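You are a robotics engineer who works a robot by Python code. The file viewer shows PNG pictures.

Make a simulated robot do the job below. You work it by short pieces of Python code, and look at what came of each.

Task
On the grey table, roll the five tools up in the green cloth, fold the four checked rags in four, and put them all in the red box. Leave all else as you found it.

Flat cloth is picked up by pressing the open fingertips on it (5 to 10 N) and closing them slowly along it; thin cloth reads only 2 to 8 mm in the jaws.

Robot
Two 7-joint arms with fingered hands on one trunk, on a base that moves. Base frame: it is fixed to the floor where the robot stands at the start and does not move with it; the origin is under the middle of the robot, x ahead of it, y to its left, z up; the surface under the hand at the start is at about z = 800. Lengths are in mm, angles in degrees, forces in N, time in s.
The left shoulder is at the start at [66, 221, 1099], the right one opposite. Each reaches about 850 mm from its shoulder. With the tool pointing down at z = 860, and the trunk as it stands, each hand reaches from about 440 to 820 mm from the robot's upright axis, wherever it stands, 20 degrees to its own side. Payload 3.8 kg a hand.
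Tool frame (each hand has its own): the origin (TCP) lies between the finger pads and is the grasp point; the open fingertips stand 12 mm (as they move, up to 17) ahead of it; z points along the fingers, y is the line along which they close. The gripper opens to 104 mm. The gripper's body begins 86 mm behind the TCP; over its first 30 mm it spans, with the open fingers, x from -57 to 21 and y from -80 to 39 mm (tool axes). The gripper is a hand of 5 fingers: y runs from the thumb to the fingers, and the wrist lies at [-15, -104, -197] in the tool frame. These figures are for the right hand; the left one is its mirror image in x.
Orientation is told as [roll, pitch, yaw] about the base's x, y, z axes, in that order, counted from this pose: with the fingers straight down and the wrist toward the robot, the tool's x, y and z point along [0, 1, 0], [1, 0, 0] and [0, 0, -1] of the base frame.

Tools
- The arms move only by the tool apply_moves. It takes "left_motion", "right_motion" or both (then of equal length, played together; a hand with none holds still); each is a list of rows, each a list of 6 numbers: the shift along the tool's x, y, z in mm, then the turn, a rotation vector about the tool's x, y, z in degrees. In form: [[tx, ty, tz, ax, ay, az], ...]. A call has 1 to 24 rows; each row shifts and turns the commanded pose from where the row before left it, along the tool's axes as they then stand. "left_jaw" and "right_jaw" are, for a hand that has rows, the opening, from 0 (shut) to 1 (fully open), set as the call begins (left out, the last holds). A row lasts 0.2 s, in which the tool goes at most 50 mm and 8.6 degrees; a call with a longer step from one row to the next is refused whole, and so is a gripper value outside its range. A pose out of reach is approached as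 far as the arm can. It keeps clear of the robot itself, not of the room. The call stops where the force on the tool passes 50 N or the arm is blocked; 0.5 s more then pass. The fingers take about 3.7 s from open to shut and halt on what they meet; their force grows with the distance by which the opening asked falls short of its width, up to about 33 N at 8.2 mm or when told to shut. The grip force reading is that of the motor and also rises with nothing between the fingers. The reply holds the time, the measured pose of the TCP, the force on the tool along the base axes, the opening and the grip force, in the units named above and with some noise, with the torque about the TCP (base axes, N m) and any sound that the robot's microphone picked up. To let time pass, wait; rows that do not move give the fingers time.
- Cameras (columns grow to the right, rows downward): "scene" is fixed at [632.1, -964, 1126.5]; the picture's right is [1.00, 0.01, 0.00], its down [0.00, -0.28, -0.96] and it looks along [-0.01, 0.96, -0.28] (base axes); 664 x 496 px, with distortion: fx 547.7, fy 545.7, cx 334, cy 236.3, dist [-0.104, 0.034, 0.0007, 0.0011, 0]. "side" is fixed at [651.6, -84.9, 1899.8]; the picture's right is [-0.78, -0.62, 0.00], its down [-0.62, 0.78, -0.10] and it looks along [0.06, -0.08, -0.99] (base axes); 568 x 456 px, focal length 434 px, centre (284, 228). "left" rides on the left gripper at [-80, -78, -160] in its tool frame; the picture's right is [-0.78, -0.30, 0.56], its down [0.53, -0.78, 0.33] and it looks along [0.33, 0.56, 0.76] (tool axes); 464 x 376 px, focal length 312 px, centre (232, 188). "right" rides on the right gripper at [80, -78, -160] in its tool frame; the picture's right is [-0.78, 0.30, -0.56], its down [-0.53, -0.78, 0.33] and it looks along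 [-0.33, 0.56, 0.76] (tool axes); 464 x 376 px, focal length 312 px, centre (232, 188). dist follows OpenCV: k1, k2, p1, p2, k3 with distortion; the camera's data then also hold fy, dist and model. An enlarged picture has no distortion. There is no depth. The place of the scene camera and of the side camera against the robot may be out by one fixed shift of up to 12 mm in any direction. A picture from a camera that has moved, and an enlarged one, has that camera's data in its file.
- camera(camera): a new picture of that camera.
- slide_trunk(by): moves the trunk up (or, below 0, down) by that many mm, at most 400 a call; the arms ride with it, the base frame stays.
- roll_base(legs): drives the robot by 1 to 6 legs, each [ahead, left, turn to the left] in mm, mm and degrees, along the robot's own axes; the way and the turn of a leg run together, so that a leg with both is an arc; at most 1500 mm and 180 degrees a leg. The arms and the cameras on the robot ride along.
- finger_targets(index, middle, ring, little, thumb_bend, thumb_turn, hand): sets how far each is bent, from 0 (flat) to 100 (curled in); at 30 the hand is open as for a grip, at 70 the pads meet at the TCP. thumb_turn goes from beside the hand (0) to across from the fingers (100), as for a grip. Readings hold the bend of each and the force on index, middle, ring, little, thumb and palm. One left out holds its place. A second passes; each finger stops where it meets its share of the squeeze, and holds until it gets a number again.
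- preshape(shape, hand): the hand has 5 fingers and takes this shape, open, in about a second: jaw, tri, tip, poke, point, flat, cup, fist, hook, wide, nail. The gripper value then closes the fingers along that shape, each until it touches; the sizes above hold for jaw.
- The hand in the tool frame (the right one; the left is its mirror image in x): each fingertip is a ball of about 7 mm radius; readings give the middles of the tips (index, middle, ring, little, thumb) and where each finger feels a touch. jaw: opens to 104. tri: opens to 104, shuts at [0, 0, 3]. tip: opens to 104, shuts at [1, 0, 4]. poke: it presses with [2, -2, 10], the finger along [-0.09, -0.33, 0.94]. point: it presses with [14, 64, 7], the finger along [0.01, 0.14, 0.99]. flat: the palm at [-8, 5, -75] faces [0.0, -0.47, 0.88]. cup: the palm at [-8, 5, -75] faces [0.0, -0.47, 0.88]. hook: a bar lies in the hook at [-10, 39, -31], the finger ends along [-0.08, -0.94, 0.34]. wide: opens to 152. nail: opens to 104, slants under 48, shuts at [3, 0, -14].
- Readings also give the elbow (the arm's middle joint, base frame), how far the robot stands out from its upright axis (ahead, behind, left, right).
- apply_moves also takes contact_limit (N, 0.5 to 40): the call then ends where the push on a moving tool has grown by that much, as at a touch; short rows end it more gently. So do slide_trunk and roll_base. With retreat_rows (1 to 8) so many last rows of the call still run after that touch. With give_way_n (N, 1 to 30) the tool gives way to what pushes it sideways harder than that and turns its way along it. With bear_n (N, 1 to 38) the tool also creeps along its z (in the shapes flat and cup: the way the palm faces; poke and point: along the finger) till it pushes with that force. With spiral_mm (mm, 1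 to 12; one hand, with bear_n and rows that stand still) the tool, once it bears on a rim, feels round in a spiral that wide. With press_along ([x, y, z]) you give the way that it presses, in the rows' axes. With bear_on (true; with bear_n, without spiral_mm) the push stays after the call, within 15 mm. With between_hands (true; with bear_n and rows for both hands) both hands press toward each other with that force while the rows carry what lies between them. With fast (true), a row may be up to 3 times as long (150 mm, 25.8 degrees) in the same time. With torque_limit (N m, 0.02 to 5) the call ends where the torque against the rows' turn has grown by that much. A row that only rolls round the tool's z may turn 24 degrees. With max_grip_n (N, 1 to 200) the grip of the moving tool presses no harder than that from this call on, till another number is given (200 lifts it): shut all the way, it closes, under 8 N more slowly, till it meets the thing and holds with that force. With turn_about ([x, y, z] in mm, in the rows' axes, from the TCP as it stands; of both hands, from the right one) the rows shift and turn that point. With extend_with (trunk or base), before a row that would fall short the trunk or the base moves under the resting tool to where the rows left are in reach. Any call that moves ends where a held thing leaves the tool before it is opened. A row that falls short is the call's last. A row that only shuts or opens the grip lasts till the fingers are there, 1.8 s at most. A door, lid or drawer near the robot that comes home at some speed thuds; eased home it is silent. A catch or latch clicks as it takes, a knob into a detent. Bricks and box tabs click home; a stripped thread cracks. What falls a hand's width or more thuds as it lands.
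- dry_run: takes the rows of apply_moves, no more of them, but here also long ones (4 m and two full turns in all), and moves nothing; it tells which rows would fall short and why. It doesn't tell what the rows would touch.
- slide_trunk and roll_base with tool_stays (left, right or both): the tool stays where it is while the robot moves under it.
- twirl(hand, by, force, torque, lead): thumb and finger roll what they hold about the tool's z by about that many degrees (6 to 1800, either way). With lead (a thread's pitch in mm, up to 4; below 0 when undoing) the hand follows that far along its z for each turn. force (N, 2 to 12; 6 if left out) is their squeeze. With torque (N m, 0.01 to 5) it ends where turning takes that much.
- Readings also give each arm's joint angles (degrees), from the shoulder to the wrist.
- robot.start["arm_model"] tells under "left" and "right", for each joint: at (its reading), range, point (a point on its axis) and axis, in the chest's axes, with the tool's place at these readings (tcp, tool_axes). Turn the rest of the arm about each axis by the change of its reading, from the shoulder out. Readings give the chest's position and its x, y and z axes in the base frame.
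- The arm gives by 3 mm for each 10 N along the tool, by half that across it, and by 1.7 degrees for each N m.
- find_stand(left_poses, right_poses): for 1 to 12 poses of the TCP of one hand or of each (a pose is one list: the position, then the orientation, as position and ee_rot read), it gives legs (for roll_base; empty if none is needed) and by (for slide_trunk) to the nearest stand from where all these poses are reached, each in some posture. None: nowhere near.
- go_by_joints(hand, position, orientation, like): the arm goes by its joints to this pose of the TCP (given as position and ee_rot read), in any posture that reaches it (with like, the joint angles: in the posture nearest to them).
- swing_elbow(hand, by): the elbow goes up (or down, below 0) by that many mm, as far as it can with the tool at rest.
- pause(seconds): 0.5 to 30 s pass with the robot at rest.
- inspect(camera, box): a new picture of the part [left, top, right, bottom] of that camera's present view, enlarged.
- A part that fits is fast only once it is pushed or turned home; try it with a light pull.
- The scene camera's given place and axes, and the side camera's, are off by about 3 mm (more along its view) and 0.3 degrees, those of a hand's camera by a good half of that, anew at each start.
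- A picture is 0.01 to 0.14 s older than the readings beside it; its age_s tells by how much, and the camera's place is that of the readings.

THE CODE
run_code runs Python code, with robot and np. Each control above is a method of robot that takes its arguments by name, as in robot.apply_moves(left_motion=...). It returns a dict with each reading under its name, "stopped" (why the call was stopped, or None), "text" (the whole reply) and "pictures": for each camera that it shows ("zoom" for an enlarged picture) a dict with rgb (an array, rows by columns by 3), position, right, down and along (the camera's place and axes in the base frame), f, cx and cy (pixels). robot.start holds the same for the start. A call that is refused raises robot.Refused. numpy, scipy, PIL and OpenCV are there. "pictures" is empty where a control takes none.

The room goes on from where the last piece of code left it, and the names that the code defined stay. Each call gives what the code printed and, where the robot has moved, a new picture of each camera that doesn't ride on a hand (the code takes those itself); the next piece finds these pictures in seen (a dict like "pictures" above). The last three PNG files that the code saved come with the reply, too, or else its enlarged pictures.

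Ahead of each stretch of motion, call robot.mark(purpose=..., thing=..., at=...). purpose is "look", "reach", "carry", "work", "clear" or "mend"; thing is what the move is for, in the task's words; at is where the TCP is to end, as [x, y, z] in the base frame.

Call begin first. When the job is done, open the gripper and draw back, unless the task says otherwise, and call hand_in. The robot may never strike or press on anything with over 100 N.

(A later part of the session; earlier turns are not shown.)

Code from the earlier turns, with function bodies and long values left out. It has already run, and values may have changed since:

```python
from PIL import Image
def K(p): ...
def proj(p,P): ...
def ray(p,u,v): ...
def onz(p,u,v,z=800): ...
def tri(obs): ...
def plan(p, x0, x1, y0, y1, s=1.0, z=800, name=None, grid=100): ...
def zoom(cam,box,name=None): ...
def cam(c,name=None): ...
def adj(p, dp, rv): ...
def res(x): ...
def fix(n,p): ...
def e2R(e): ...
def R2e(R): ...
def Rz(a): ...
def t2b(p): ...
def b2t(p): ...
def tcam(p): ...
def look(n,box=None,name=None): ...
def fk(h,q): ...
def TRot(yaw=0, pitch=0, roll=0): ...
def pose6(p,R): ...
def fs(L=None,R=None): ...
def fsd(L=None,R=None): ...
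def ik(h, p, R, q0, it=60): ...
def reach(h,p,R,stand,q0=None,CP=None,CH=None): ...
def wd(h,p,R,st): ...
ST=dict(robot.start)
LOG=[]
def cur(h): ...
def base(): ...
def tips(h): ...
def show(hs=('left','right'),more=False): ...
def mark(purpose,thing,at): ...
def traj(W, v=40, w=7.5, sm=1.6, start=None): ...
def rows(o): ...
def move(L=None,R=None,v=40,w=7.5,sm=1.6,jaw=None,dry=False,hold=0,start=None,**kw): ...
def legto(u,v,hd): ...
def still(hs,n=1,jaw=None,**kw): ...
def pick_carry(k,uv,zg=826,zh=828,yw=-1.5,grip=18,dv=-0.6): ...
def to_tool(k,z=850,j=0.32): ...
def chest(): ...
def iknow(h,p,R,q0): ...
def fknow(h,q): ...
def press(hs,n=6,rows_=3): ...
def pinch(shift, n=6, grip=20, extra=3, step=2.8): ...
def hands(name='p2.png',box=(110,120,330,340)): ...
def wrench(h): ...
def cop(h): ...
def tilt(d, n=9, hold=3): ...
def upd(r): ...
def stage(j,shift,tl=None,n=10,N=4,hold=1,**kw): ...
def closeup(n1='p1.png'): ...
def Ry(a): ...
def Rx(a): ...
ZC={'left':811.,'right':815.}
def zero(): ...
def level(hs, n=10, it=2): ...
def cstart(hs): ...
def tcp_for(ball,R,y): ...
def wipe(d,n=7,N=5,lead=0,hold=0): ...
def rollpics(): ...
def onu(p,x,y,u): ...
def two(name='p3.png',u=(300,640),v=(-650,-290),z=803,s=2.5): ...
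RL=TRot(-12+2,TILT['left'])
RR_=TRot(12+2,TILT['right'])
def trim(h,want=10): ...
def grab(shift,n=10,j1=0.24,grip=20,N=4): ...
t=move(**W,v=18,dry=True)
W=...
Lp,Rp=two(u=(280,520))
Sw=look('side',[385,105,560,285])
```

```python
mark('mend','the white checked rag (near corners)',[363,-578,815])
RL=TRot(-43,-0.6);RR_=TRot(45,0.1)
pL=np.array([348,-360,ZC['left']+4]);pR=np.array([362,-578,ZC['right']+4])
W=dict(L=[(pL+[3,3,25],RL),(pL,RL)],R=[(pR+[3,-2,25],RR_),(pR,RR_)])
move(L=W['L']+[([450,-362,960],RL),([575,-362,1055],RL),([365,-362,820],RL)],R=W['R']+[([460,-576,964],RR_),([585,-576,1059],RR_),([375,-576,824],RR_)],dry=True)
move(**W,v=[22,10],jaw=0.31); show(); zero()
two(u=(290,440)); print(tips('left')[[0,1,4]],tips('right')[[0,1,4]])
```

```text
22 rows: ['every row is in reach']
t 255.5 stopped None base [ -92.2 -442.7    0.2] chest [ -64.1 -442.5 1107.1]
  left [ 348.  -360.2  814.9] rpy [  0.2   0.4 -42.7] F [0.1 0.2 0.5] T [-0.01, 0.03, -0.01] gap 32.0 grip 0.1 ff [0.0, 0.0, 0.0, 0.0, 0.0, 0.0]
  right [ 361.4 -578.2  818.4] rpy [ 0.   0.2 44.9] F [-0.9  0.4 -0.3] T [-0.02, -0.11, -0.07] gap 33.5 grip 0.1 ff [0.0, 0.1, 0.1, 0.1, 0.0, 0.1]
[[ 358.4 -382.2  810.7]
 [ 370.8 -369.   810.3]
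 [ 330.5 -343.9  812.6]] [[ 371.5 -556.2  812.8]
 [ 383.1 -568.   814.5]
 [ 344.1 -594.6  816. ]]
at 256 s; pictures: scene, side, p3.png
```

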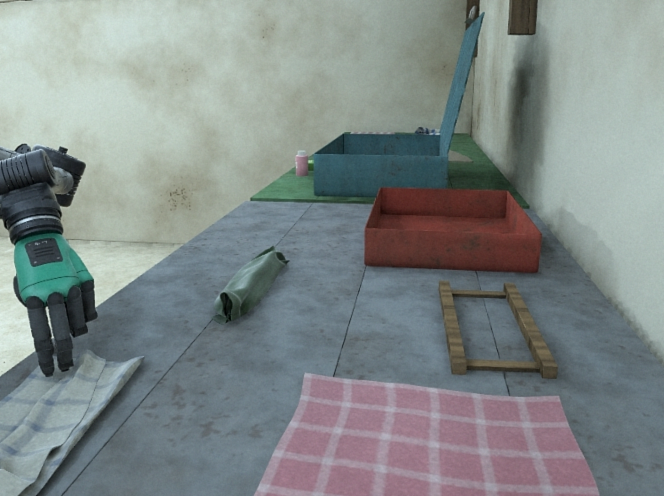

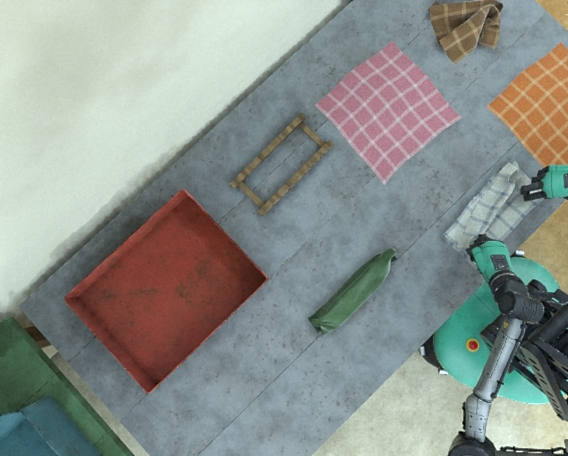

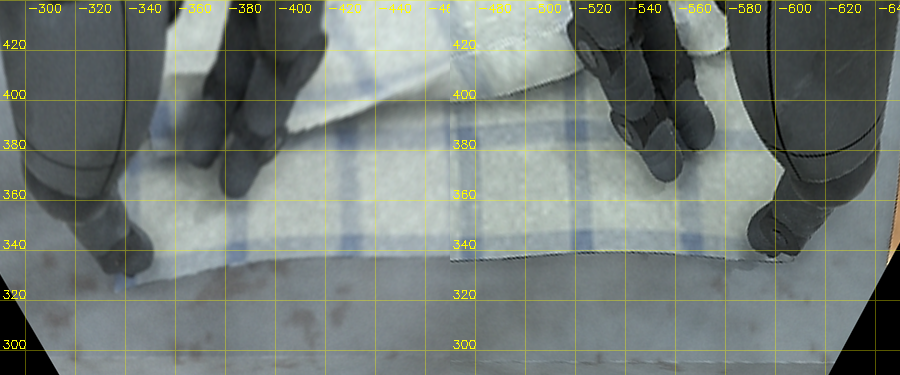

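```python
def grab(shift,n=13,j1=0.2,grip=20,N=4,want=4):
    hs=list(shift); press(hs,n-1,4)
    d={h:trim(h,want) for h in hs}
    stage(j1,shift,d,n=n,N=N,hold=0)
    stage(0,{h:[0,0,0] for h in hs},n=8,N=2,hold=2,max_grip_n=grip)
    return d
move(L=[(cur('left')[0]+[2.5,-2,-1],None)],R=[(cur('right')[0]+[0.5,0,-1],None)],v=4,sm=0.5)
mark('work','the white checked rag (pinch near corners)',[366,-574,814])
d=grab({'left':[4,-4,0],'right':[4,4,0]},j1=0.16,N=3)
closeup(); two(u=(290,440)); Sc=look('scene',[0,320,140,425],name='p2.png')
```

```text
press left 13.2 [ 1. -7.] z 810.2 ff [0.0, 0.0, 0.1, 0.0, 0.1, 0.0] trim -0.25
  press right 10.9 [13. 25.] z 813.5 ff [0.1, 0.0, 0.0, 0.0, 0.0, 0.0] trim 0.59
t 258.9 stopped None base [ -92.2 -442.7    0.2] chest [ -65.3 -442.4 1107.3]
  left [ 354.4 -367.9  808.4] rpy [ -0.2   0.3 -42.9] F [ 1.5 -3.1  5.4] T [-0.17, -0.02, 0.0] gap 18.6 grip 17.7 ff [0.0, 0.1, 0.0, 0.1, 0.0, 0.0]
  right [ 366.3 -571.4  812.8] rpy [ 0.4 -1.3 44.9] F [ 0.2  3.9 12.4] T [0.16, -0.12, -0.07] gap 11.6 grip 3.9 ff [0.1, 0.1, 0.1, 0.1, 0.0, 0.0]
left (np.float64(4.9), array([-16.,  29.])) None [[-8.6, 10.0, 1.7], [8.9, 6.7, -0.3], [-0.8, -2.4, -2.7]]
right (np.float64(12.7), array([10., 10.])) None [[8.1, 10.0, 2.2], [-9.5, 7.0, 0.0], [1.4, -2.2, -0.4]]
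t 260.8 stopped None base [ -92.2 -442.7    0.2] chest [ -65.1 -442.4 1107.4]
  left [ 355.5 -367.9  810.3] rpy [ -0.2   0.1 -42.8] F [ 2.3 -3.   9.2] T [-0.21, -0.05, 0.03] gap 0.7 grip 20.5 ff [0.1, 0.0, 0.0, 0.0, 0.0, 0.0]
  right [ 366.6 -571.6  814. ] rpy [ 0.3 -1.2 44.9] F [0.7 3.5 8.3] T [0.14, -0.18, -0.11] gap 3.2 grip 20.0 ff [0.0, 0.0, 0.0, 0.1, 0.1, 0.0]
left (np.float64(8.7), array([-10.,  21.])) None [[-9.1, 7.6, 4.2], [8.8, 0.0, 0.9], [-1.5, 2.6, -0.6]]
right (np.float64(8.6), array([ 8., 19.])) None [[9.2, 8.5, 3.4], [-9.6, 1.0, 0.5], [1.4, 2.6, -2.0]]
at 261 s; pictures: scene, side, p1.png, p3.png, p2.png
```

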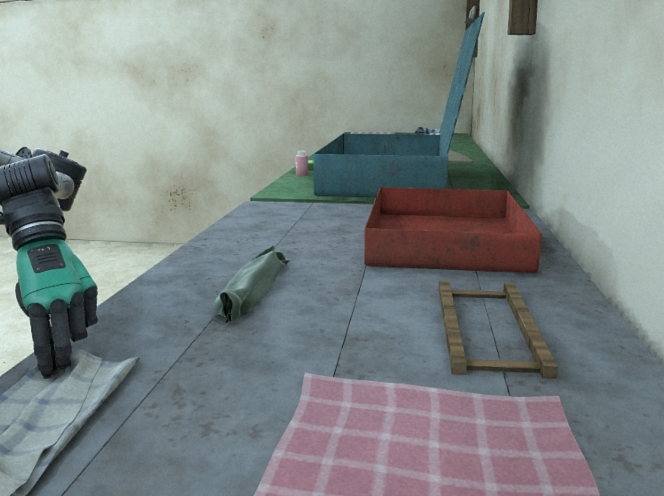

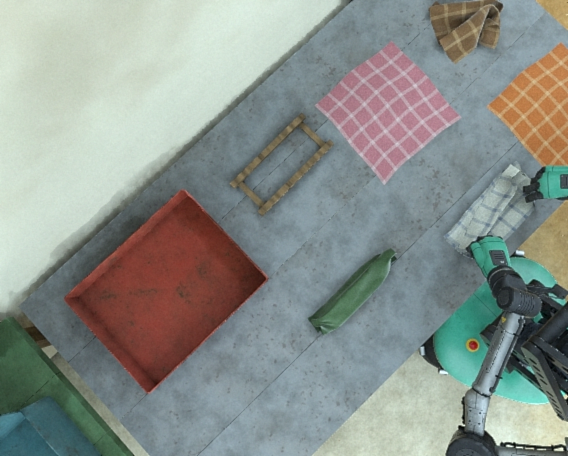

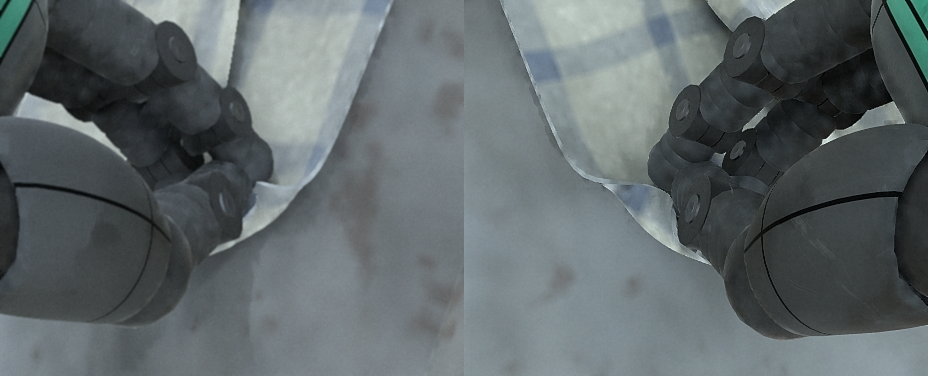

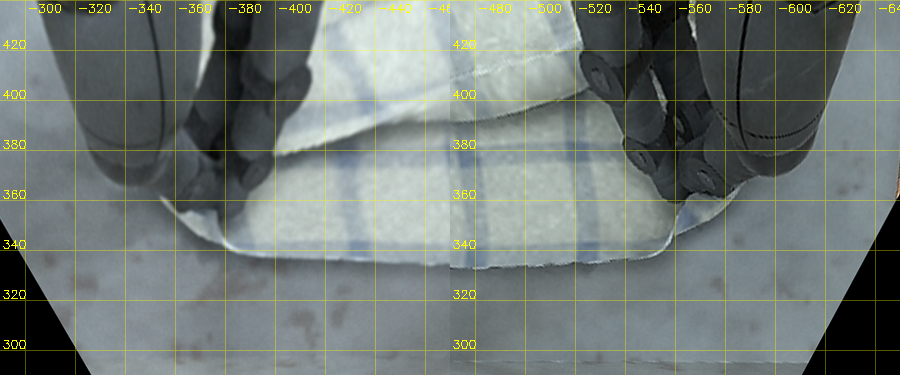

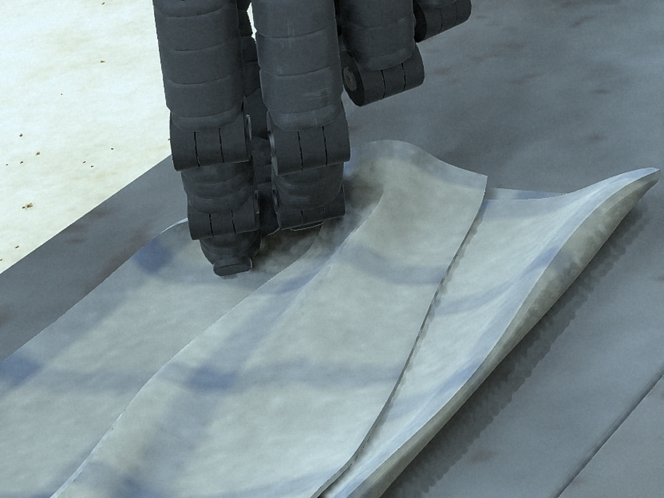

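```python
mark('mend','the white checked rag (spread it flat)',[595,-569,1062])
RL=TRot(-43);RR_=TRot(45)
move(L=[([358,-370,850],RL),([440,-370,965],RL),([590,-368,1058],RL)],R=[([367,-570,854],RR_),([445,-570,969],RR_),([595,-568,1062],RR_)],v=[16,30,30],start=cstart(['left','right'])); show()
Lp=look('left');Rp=look('right');Image.fromarray(np.hstack([Lp['rgb'],Rp['rgb']])).save('p1.png')
```

```text
STOPPED: stopped in row 3 (right hand): the held thing left the tool; the commanded pose is now the measured one
t 261.9 stopped stopped in row 3 (right hand): the held thing left the tool; the commanded pose is now the measured one base [ -92.3 -442.6    0.2] chest [ -64.6 -442.2 1107.3]
  left [ 356.3 -368.2  837.3] rpy [ -0.1   0.8 -42.8] F [-0.3  0.4  0.2] T [-0.05, -0.03, -0.01] gap 0.0 grip 19.9 ff [0.0, 0.0, 0.0, 0.0, 0.1, 0.1]
  right [ 366.6 -573.   841.9] rpy [-0.2  0.  44.9] F [-0.8 -0.   0. ] T [0.01, -0.1, -0.04] gap 0.5 grip 19.9 ff [0.0, 0.0, 0.1, 0.0, 0.1, 0.1]
at 262 s; pictures: scene, side, p1.png
```

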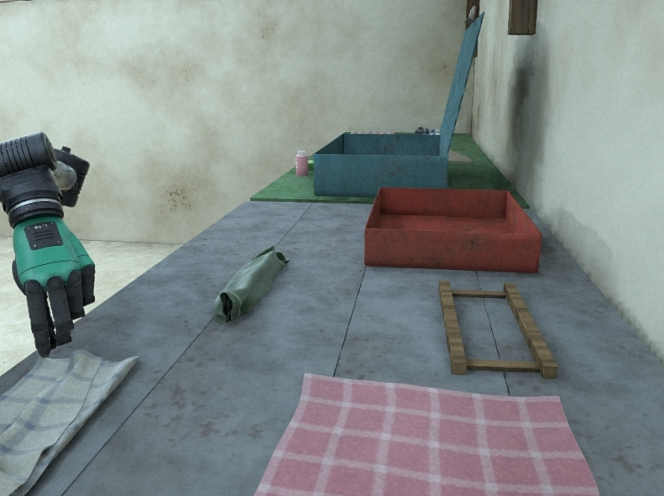

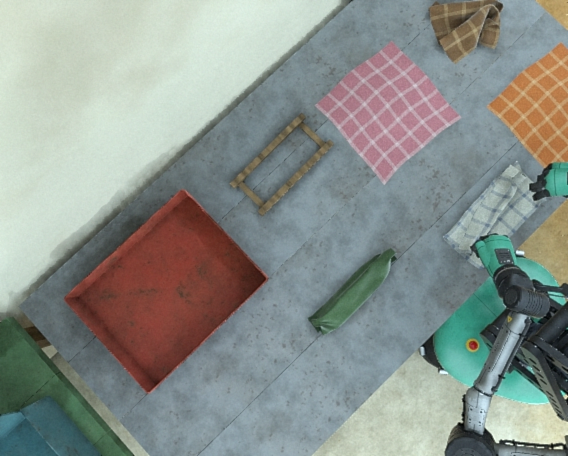

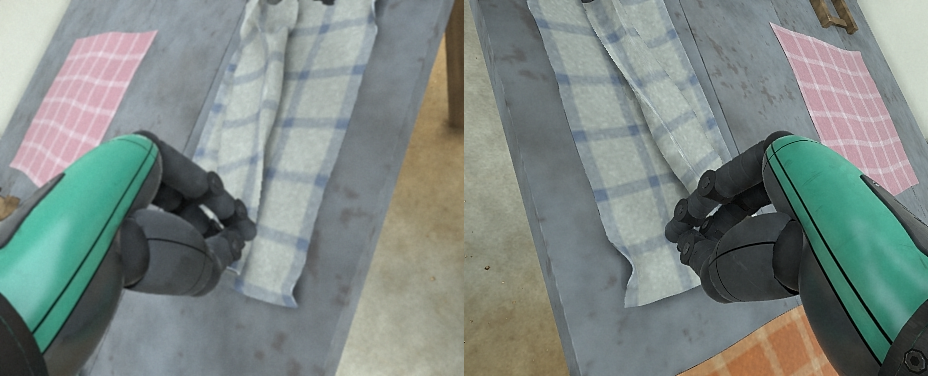

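```python
show(['left','right'])
p=look('side',[385,105,560,285],'w0.png')
plan(p,280,640,-680,-280,2.2,z=803,name='w0p.png',grid=50)
```

```text
t 261.9 stopped stopped in row 3 (right hand): the held thing left the tool; the commanded pose is now the measured one base [ -92.3 -442.6    0.2] chest [ -64.6 -442.2 1107.3]
  left [ 356.3 -368.2  837.3] rpy [ -0.1   0.8 -42.8] F [-0.3  0.4  0.2] T [-0.05, -0.03, -0.01] gap 0.0 grip 19.9 ff [0.0, 0.0, 0.0, 0.0, 0.1, 0.1]
  right [ 366.6 -573.   841.9] rpy [-0.2  0.  44.9] F [-0.8 -0.   0. ] T [0.01, -0.1, -0.04] gap 0.5 grip 19.9 ff [0.0, 0.0, 0.1, 0.0, 0.1, 0.1]
at 262 s; pictures: w0.png, w0p.png
```

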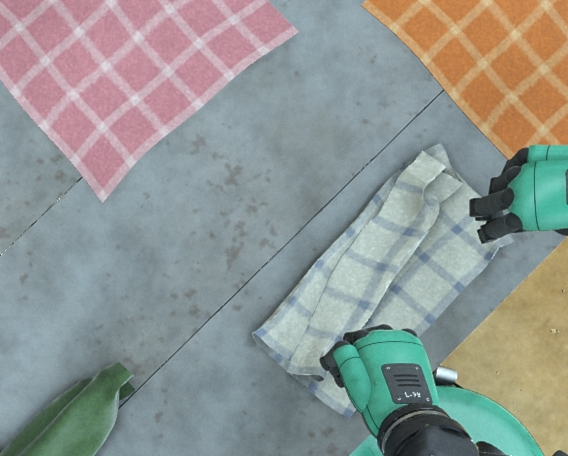

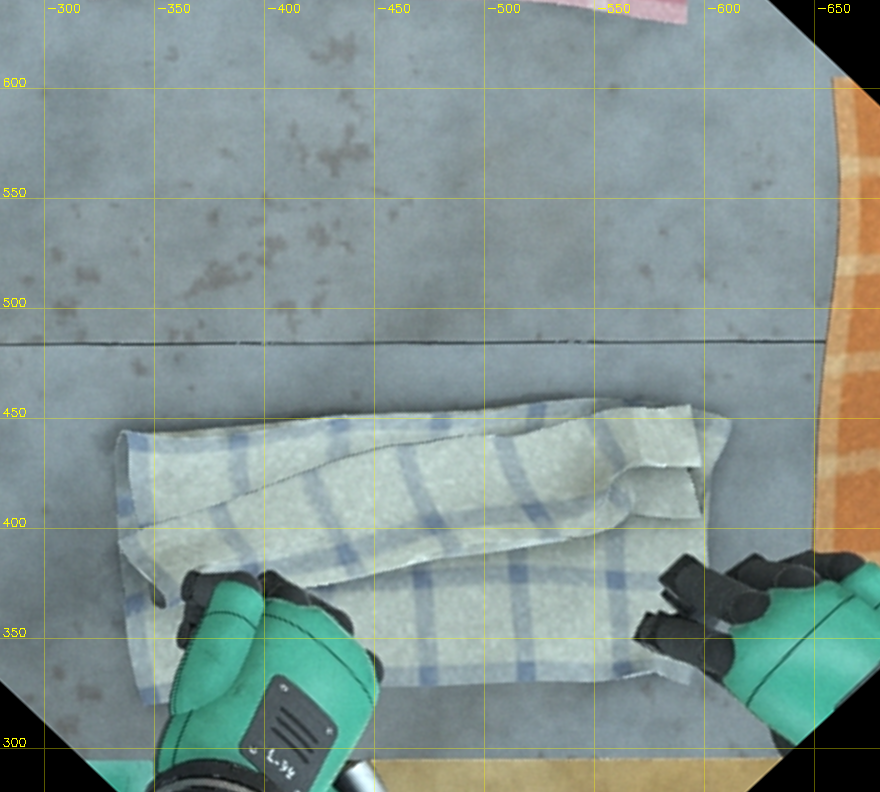

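```python
Lp=look('left');Rp=look('right')
Image.fromarray(np.hstack([Lp['rgb'],Rp['rgb']])).resize((1856,752),Image.LANCZOS).save('h.png')
sc=look('scene',None,'sc.png')
P=np.array([[320,-330,803],[460,-330,803],[320,-610,803],[460,-610,803]])
print(proj(sc,P))
sd=look('side',None,'sd.png')
```

```text
[[  49.9  353.9]
 [ 153.6  364.1]
 [-176.6  523.9]
 [ -21.5  552.2]]
at 262 s; pictures: h.png, sc.png, sd.png
```

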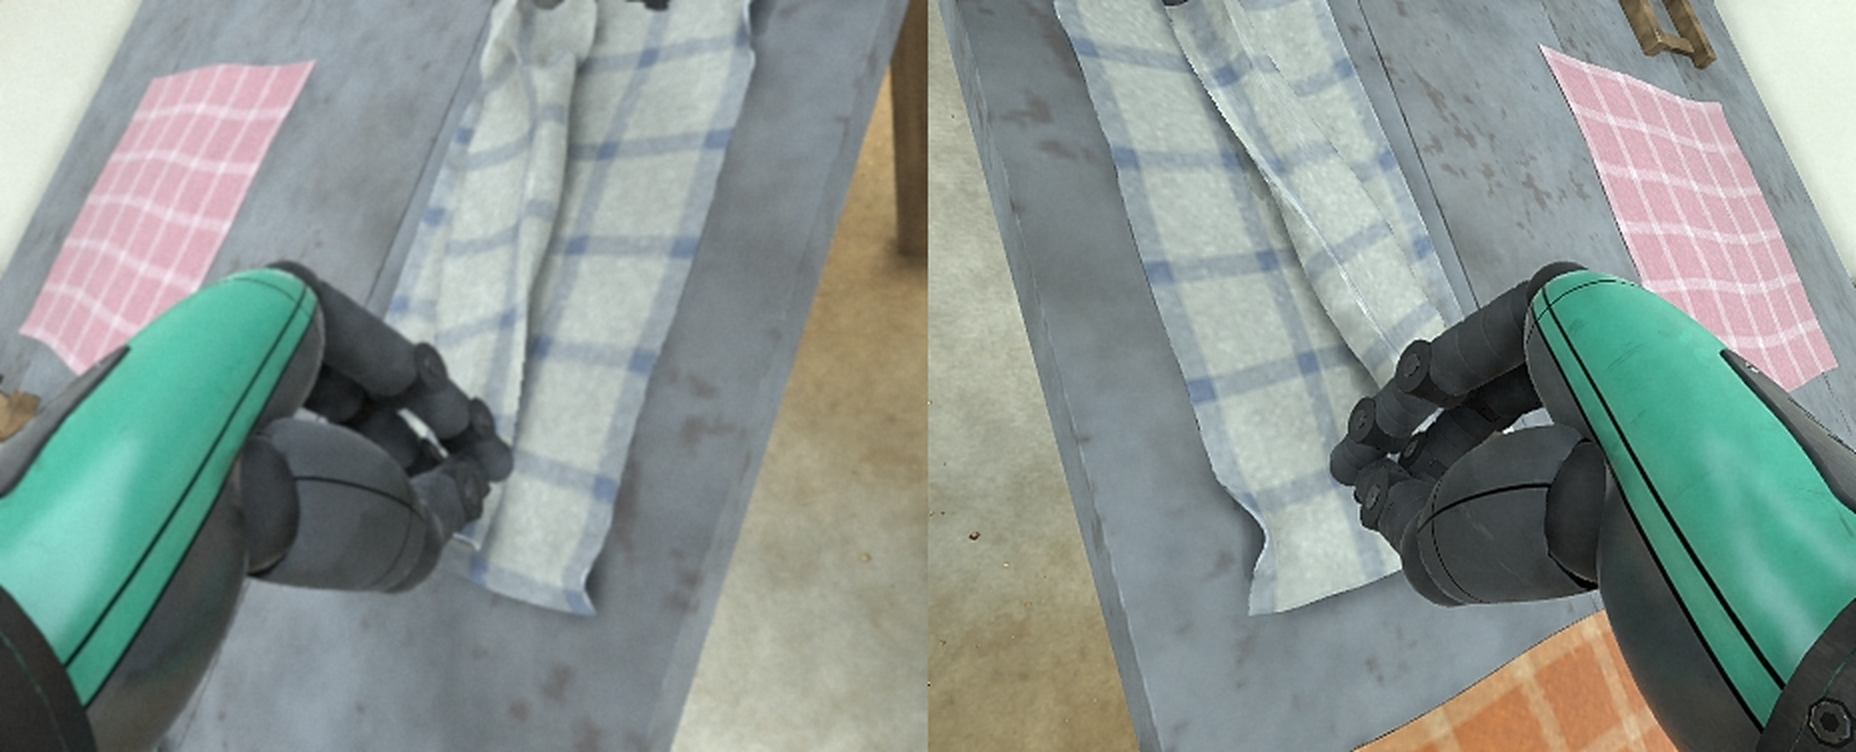

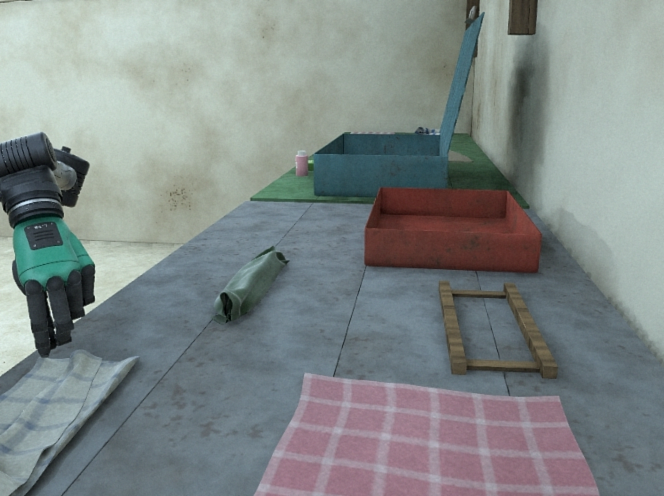

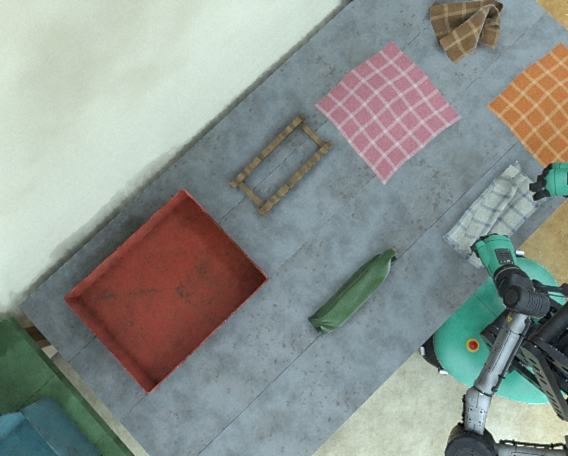

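```python
a=look('side',[490,145,545,205],'a.png')
b=look('side',[435,215,495,270],'b.png')
A=plan(a,310,480,-630,-480,5,z=806,grid=20);B=plan(b,310,480,-460,-310,5,z=806,grid=20)
Image.fromarray(np.hstack([B,A])).save('ab.png')
c=look('scene',[0,330,160,496],'c.png')
d=look('left',[200,0,380,130]);e=look('right',[60,0,260,150])
Image.fromarray(np.hstack([d['rgb'],e['rgb']])).save('de.png')
show(more=True)
seen_t=[(l['t'],l.get('left_finger_gap'),np.array(l['left_fingertips'])[[0,1,2,4]].tolist()) for l in LOG[-40:] if 'left_fingertips' in l]
last=None
for s in seen_t:
    if last is None or abs(s[1]-last)>3: print(s); last=s[1]
```

```text
t 261.9 stopped stopped in row 3 (right hand): the held thing left the tool; the commanded pose is now the measured one base [ -92.3 -442.6    0.2] chest [ -64.6 -442.2 1107.3]
  left [ 356.3 -368.2  837.3] rpy [ -0.1   0.8 -42.8] F [-0.3  0.4  0.2] T [-0.05, -0.03, -0.01] gap 0.0 grip 19.9 ff [0.0, 0.0, 0.0, 0.0, 0.1, 0.1]
    tips [[-9.1, 7.6, 4.2], [10.5, -3.0, 0.5], [24.4, -4.9, -64.7], [36.7, -5.4, -70.0], [-2.2, 4.7, -1.7]] q [55.6, 50.0, -53.7, 126.8, 53.4, -70.8, 21.9] elbow [127.9 -11.9 964.1]
  right [ 366.6 -573.   841.9] rpy [-0.2  0.  44.9] F [-0.8 -0.   0. ] T [0.01, -0.1, -0.04] gap 0.5 grip 19.9 ff [0.0, 0.0, 0.1, 0.0, 0.1, 0.1]
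    tips [[10.4, 5.9, 4.4], [-10.2, -0.8, 0.4], [-25.1, -4.2, -64.7], [-37.4, -5.0, -69.9], [1.4, 2.6, -2.0]] q [52.6, 62.0, -48.5, 126.8, 63.8, -63.1, 12.0] elbow [  96.8 -909.4  995.2]
(168.0, 69.9, [[-8.0, 41.8, 3.4], [8.3, 43.7, 4.0], [25.1, -7.2, -56.3], [0.3, -43.6, 3.5]])
(172.3, 37.8, [[-8.8, 24.4, 3.7], [8.8, 25.5, 2.7], [23.3, -6.8, -64.2], [-0.7, -26.6, 2.4]])
(178.0, 19.8, [[-8.0, 11.9, 3.2], [9.1, 14.1, 2.0], [25.1, -6.1, -60.1], [-0.9, -10.1, 0.7]])
(183.4, 5.5, [[-7.3, 8.4, 3.8], [9.6, 7.0, 2.2], [24.8, -4.9, -64.8], [-1.0, -4.0, 1.0]])
(185.4, 40.3, [[-9.2, 27.8, 3.8], [8.1, 28.5, 3.8], [25.2, -7.9, -54.3], [0.6, -29.5, 2.6]])
(188.3, 72.8, [[-9.0, 41.5, 3.9], [7.3, 43.4, 5.3], [25.2, -7.9, -54.3], [0.3, -43.2, 2.8]])
(197.0, 67.0, [[-9.2, 40.4, 3.8], [9.1, 39.9, 3.6], [25.3, -7.0, -55.2], [-0.9, -40.5, 3.6]])
(198.4, 73.5, [[-8.8, 42.5, 4.5], [9.1, 42.9, 3.9], [25.3, -7.0, -55.2], [0.1, -43.9, 3.7]])
(202.8, 9.6, [[-8.9, 9.7, 3.9], [8.8, 11.0, 3.7], [25.0, -7.1, -57.5], [0.5, -13.2, 3.2]])
(204.8, 0.0, [[-9.9, 5.6, 3.9], [9.3, -1.5, -0.1], [24.7, -4.9, -65.6], [-2.0, -3.8, 1.6]])
(227.8, 20.9, [[-8.6, 18.3, 3.4], [9.2, 18.3, 4.7], [24.9, -6.4, -56.0], [0.0, -17.9, 2.8]])
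(229.7, 43.8, [[-7.6, 29.9, 3.9], [8.7, 30.0, 3.6], [24.8, -7.1, -55.0], [0.2, -31.0, 2.7]])
(237.6, 23.1, [[-9.4, 20.4, 5.3], [8.1, 20.1, 4.6], [24.8, -7.1, -55.0], [1.8, -23.7, 2.6]])
(240.5, 0.0, [[-9.6, 0.5, 4.1], [8.7, 2.9, 4.1], [25.7, -5.3, -64.6], [-0.5, -7.1, 3.7]])
(250.5, 29.0, [[-8.5, 22.0, 3.8], [8.5, 20.4, 4.1], [24.2, -7.0, -54.3], [0.0, -21.7, 3.9]])
(253.3, 44.1, [[-8.5, 29.3, 4.9], [9.4, 29.6, 4.2], [24.2, -7.0, -54.3], [-0.3, -30.6, 2.2]])
(255.5, 32.0, [[-9.1, 22.5, 4.0], [9.0, 22.7, 4.5], [24.2, -7.0, -54.3], [0.1, -24.0, 2.5]])
(258.9, 18.6, [[-8.6, 10.0, 1.7], [8.9, 6.7, -0.3], [25.4, -7.1, -58.4], [-0.8, -2.4, -2.7]])
(260.8, 0.7, [[-9.1, 7.6, 4.2], [8.8, 0.0, 0.9], [24.4, -4.9, -64.7], [-1.5, 2.6, -0.6]])
at 262 s; pictures: ab.png, c.png, de.png
```

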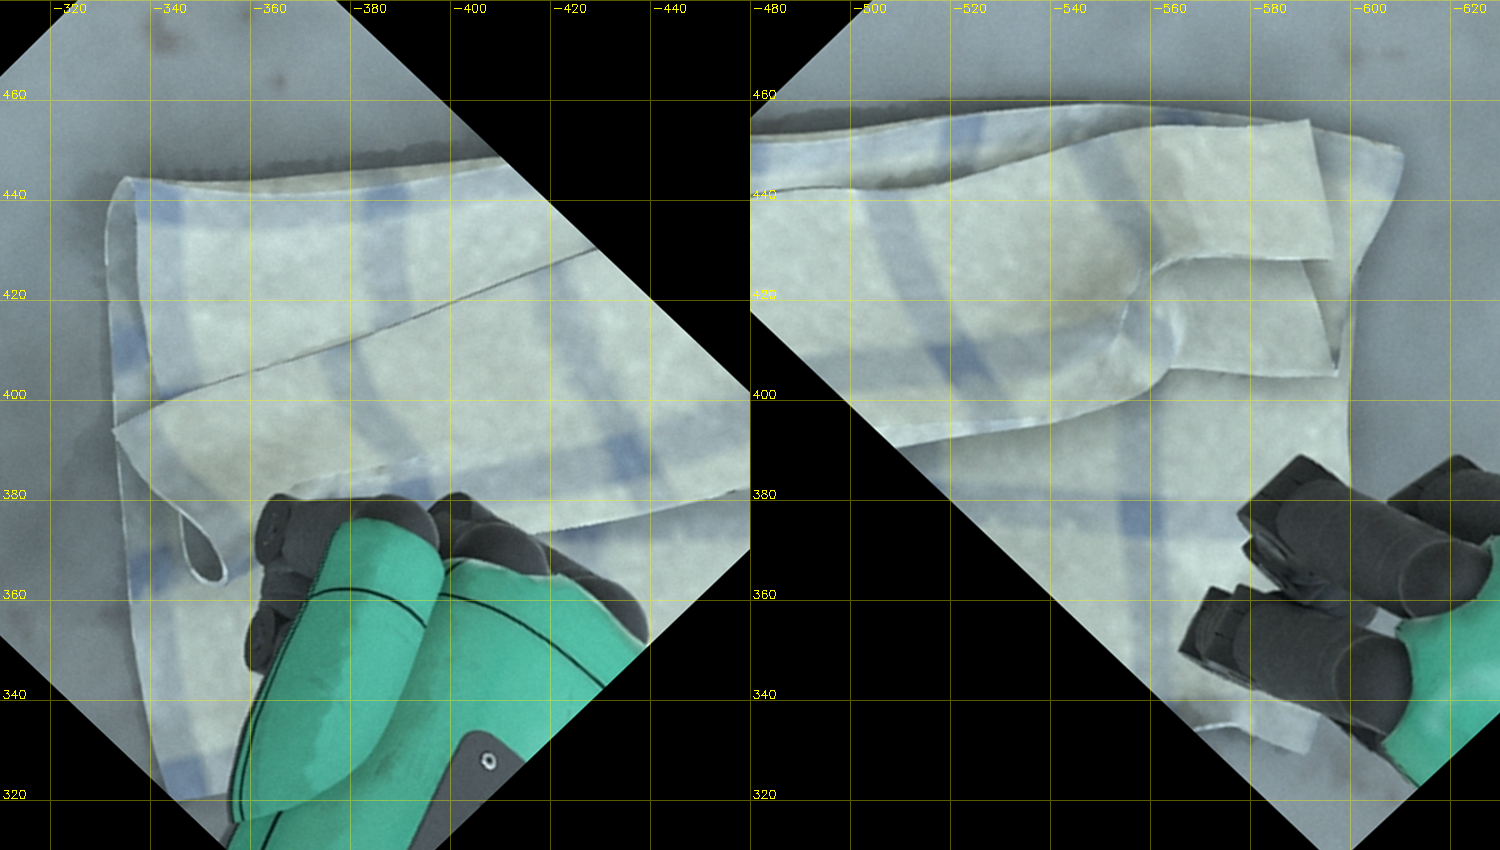

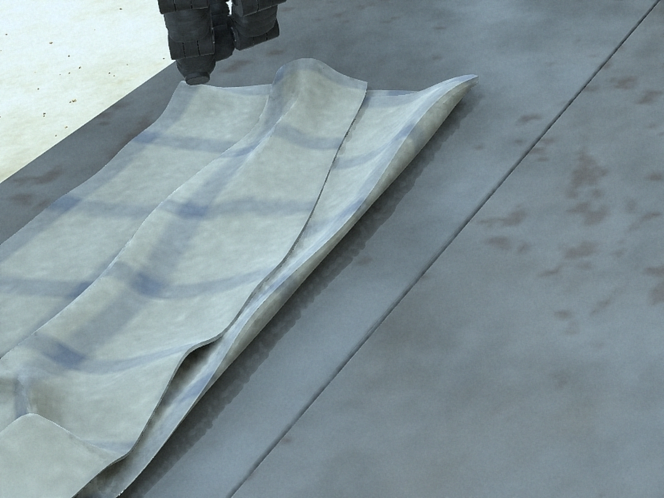

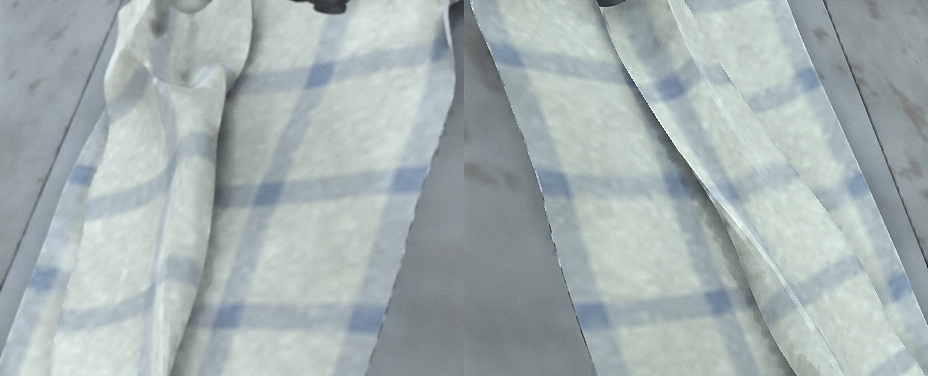

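```python
RL=TRot(-3,3.0); RRt=TRot(3,4.5)
pL=np.array([368,-367,824.]); pR=np.array([413,-573,829.])
WL=[(pL+[-2,0,22],RL),(pL,RL)]; WR=[(pR+[-4,0,22],RRt),(pR,RRt)]
t=move(WL,WR,v=[25,12],dry=True)
t=move(WL+[(pL+[40,0,-10],RL)],WR+[(pR+[36,0,-10],RRt)],v=25,dry=True)
```

```text
9 rows: ['every row is in reach']
10 rows: ['every row is in reach']
at 262 s; pictures: scene, side
```

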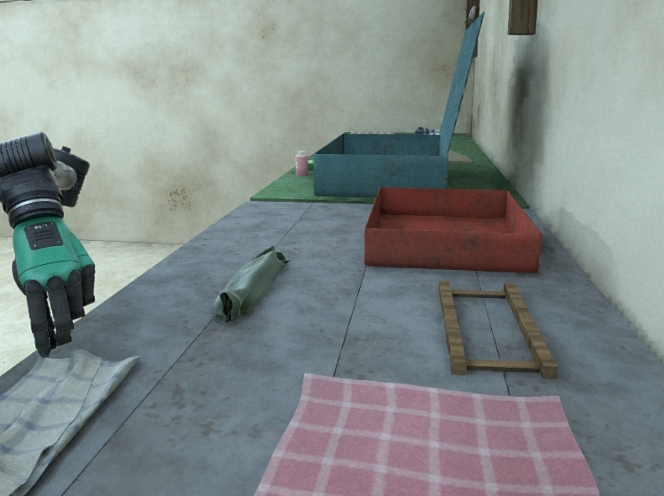

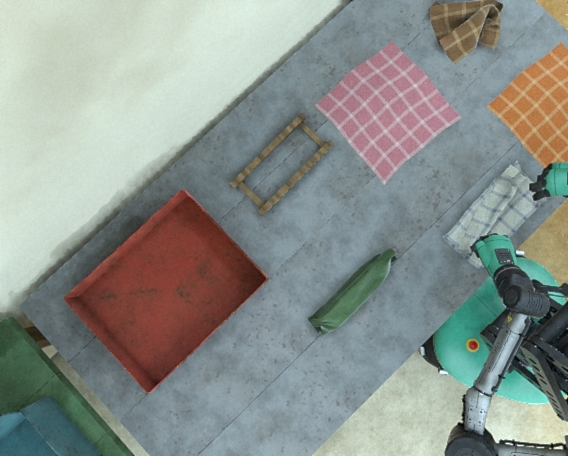

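```python
mark('mend','white checked rag',pL)
pL[2]=829; pR[2]=834
WL=[(pL+[-2,0,17],RL),(pL,RL)]; WR=[(pR+[-4,0,17],RRt),(pR,RRt)]
move(WL,WR,v=[25,12],jaw={'left':0.31,'right':0.37})
zero(); show(more=True)
print(tips('left')[[0,1,4]],tips('right')[[0,1,4]])
closeup('p1.png')
two('p3.png',u=(300,500))
```

```text
t 264.3 stopped None base [ -92.2 -442.7    0.2] chest [ -64.2 -442.3 1107.3]
  left [ 368.1 -366.9  829.1] rpy [ 0. -3. -3.] F [-0.5  0.4  0.5] T [-0.06, -0.03, -0.02] gap 34.6 grip 0.1 ff [0.0, 0.0, 0.0, 0.0, 0.1, 0.0]
    tips [[-9.2, 23.0, 4.0], [8.0, 22.7, 4.5], [24.8, -7.5, -55.3], [36.3, -9.3, -62.4], [0.5, -25.2, 2.8]] q [51.9, 39.9, -57.5, 130.0, 21.7, -92.7, 63.0] elbow [139.7 -51.3 928.2]
  right [ 413.3 -572.6  833.9] rpy [ 0.2 -4.6  3.1] F [-0.6  0.6 -0.4] T [-0.06, -0.11, -0.05] gap 37.1 grip 0.1 ff [0.0, 0.0, 0.0, 0.0, 0.0, 0.1]
    tips [[8.8, 25.7, 4.0], [-8.1, 27.9, 3.8], [-25.2, -7.4, -57.0], [-35.9, -8.3, -62.0], [0.2, -27.1, 2.6]] q [51.1, 49.3, -51.1, 126.4, 28.0, -82.3, 57.7] elbow [ 125.1 -867.9  952.1]
[[ 390.8 -377.3  826.3]
 [ 391.4 -360.1  825.8]
 [ 343.1 -365.   825. ]] [[ 438.7 -562.4  832. ]
 [ 441.8 -579.2  832.3]
 [ 386.5 -573.8  829.1]]
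at 264 s; pictures: scene, side, p1.png, p3.png
```

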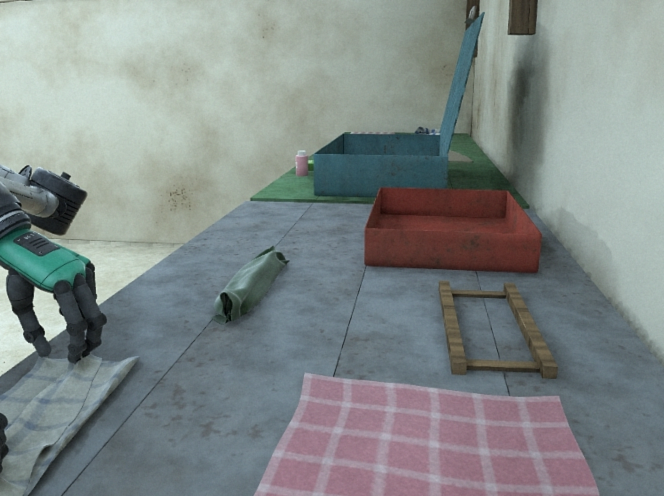

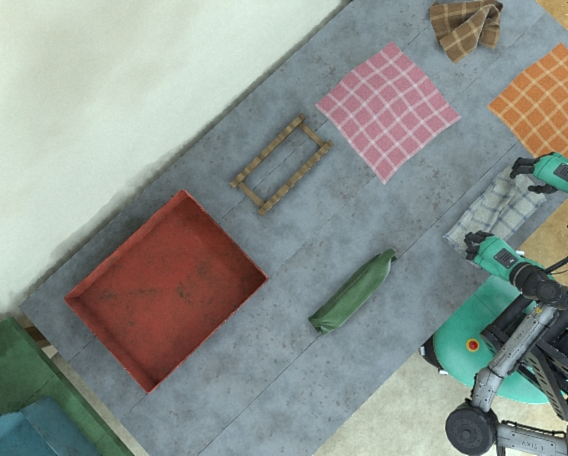

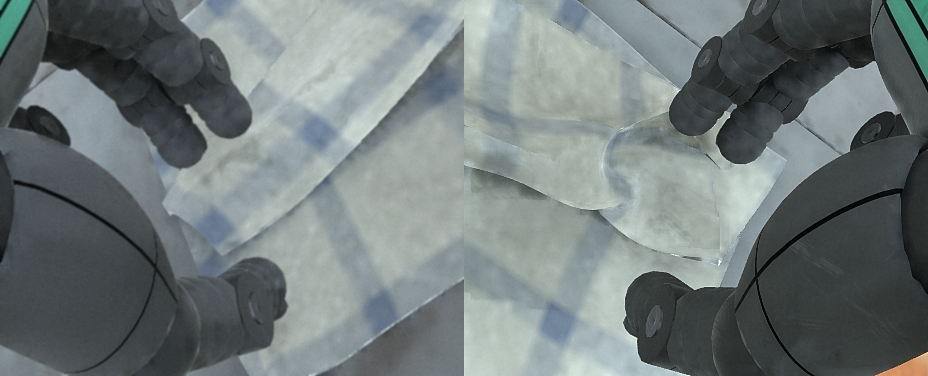

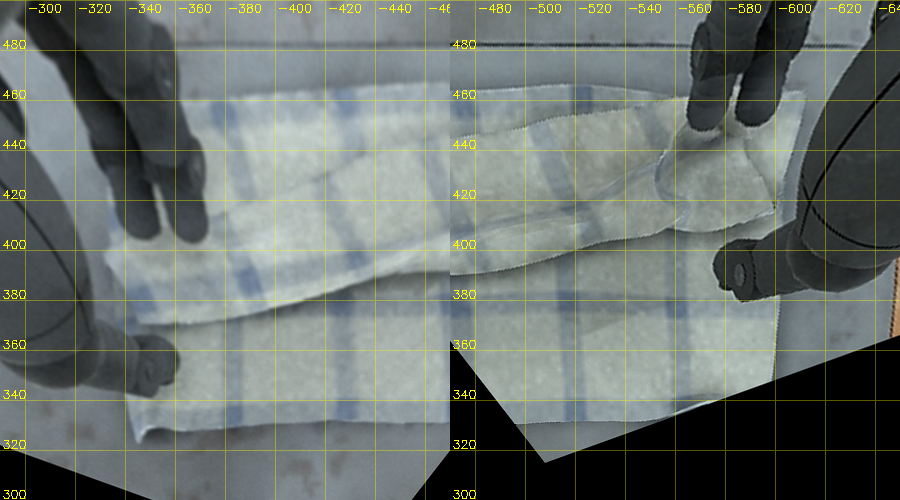

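```python
H2=['left','right']
a={h+'_motion':[list(np.r_[cur(h)[1].T@[0,0,-6.],0,0,0])]*2+[[0]*6]*4 for h in H2}
r=upd(robot.apply_moves(**a,bear_n=9)); print(r['stopped'])
show()
for h in H2: print(h,cop(h),ST.get(h+'_touch'),tips(h)[[0,1,4]].round(1).tolist())
closeup('p1.png')
```

```text
None
t 266.0 stopped None base [ -92.2 -442.7    0.2] chest [ -65.6 -442.3 1107.3]
  left [ 368.3 -367.5  809.7] rpy [-0.  -3.3 -3. ] F [0.9 0.6 6.7] T [-0.06, -0.01, -0.02] gap 25.2 grip 1.5 ff [0.0, 0.0, 0.0, 0.0, 0.1, 0.1]
  right [ 414.  -572.3  816.1] rpy [ 0.2 -4.6  3.1] F [-1.7 -0.4 10.5] T [-0.09, 0.17, -0.04] gap 39.0 grip 0.0 ff [0.0, 0.0, 0.0, 0.0, 0.2, 0.0]
left (np.float64(6.2), array([-1., -3.])) None [[385.8, -377.5, 806.9], [385.2, -360.8, 808.2], [354.9, -367.3, 808.0]]
right (np.float64(10.9), array([ -2., -26.])) None [[439.4, -562.1, 814.2], [441.1, -578.4, 813.7], [386.8, -574.7, 811.0]]
at 266 s; pictures: scene, side, p1.png
```

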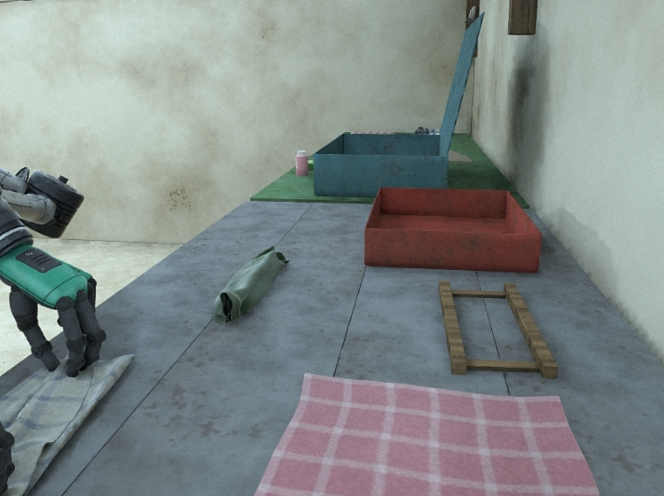

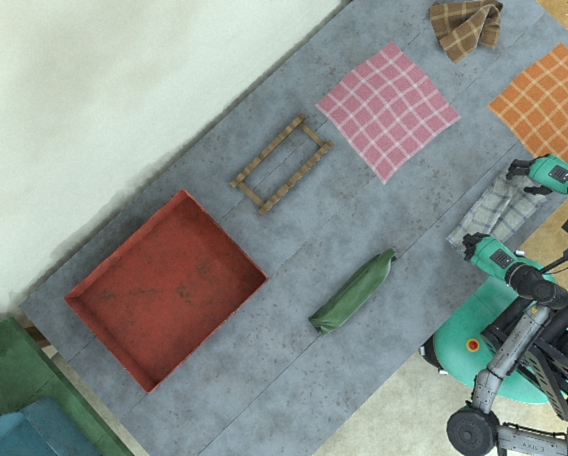

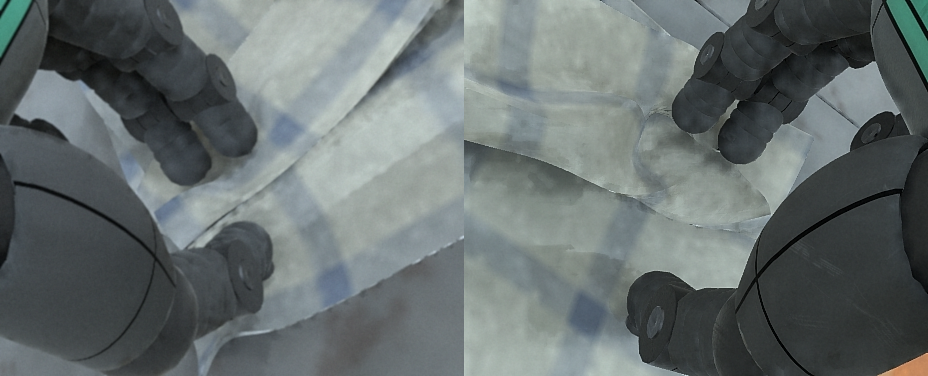

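```python
mark('mend','white checked rag',[410,-368,811])
tilt({'left':-1.5,'right':-3.5},n=9,hold=1)
for h in H2: print(h,cop(h),cur(h)[0],ST[h+'_finger_gap'])
stage(0.65,{'left':[24,0,0],'right':[14,0,0]},{'left':-1.3,'right':0},n=9,N=6,hold=0)
closeup('p1.png')
p=look('side',[385,105,560,285])
plan(p,280,640,-680,-280,2.2,z=803,name='w0p.png',grid=50)
```

```text
left (np.float64(8.7), array([1., 3.])) [ 369.2 -367.6  810.4] 24.1
right (np.float64(6.3), array([10., 37.])) [ 414.8 -572.4  815.6] 39.6
t 268.9 stopped None base [ -92.1 -442.7    0.2] chest [ -65.1 -442.4 1107.1]
  left [ 394.2 -368.1  810.1] rpy [-0.1 -1.  -3. ] F [ 1.9 -0.   8.3] T [-0.1, -0.26, -0.03] gap 42.2 grip 5.3 ff [0.0, 0.0, 0.1, 0.0, 0.0, 0.1]
  right [ 429.3 -572.4  814.2] rpy [ 0.1 -1.8  2.7] F [1.  0.6 7.1] T [-0.0, -0.4, -0.08] gap 37.1 grip 2.8 ff [0.0, 0.1, 0.0, 0.1, 0.0, 0.0]
left (np.float64(7.8), array([-5., 30.])) None [[-8.7, 30.2, 2.5], [8.6, 28.0, 2.3], [-1.7, -14.7, 0.0]]
right (np.float64(7.5), array([ 5., 40.])) None [[8.9, 27.1, 3.0], [-9.1, 26.0, 2.2], [0.7, -14.9, 0.7]]
at 269 s; pictures: scene, side, p1.png, w0p.png
```

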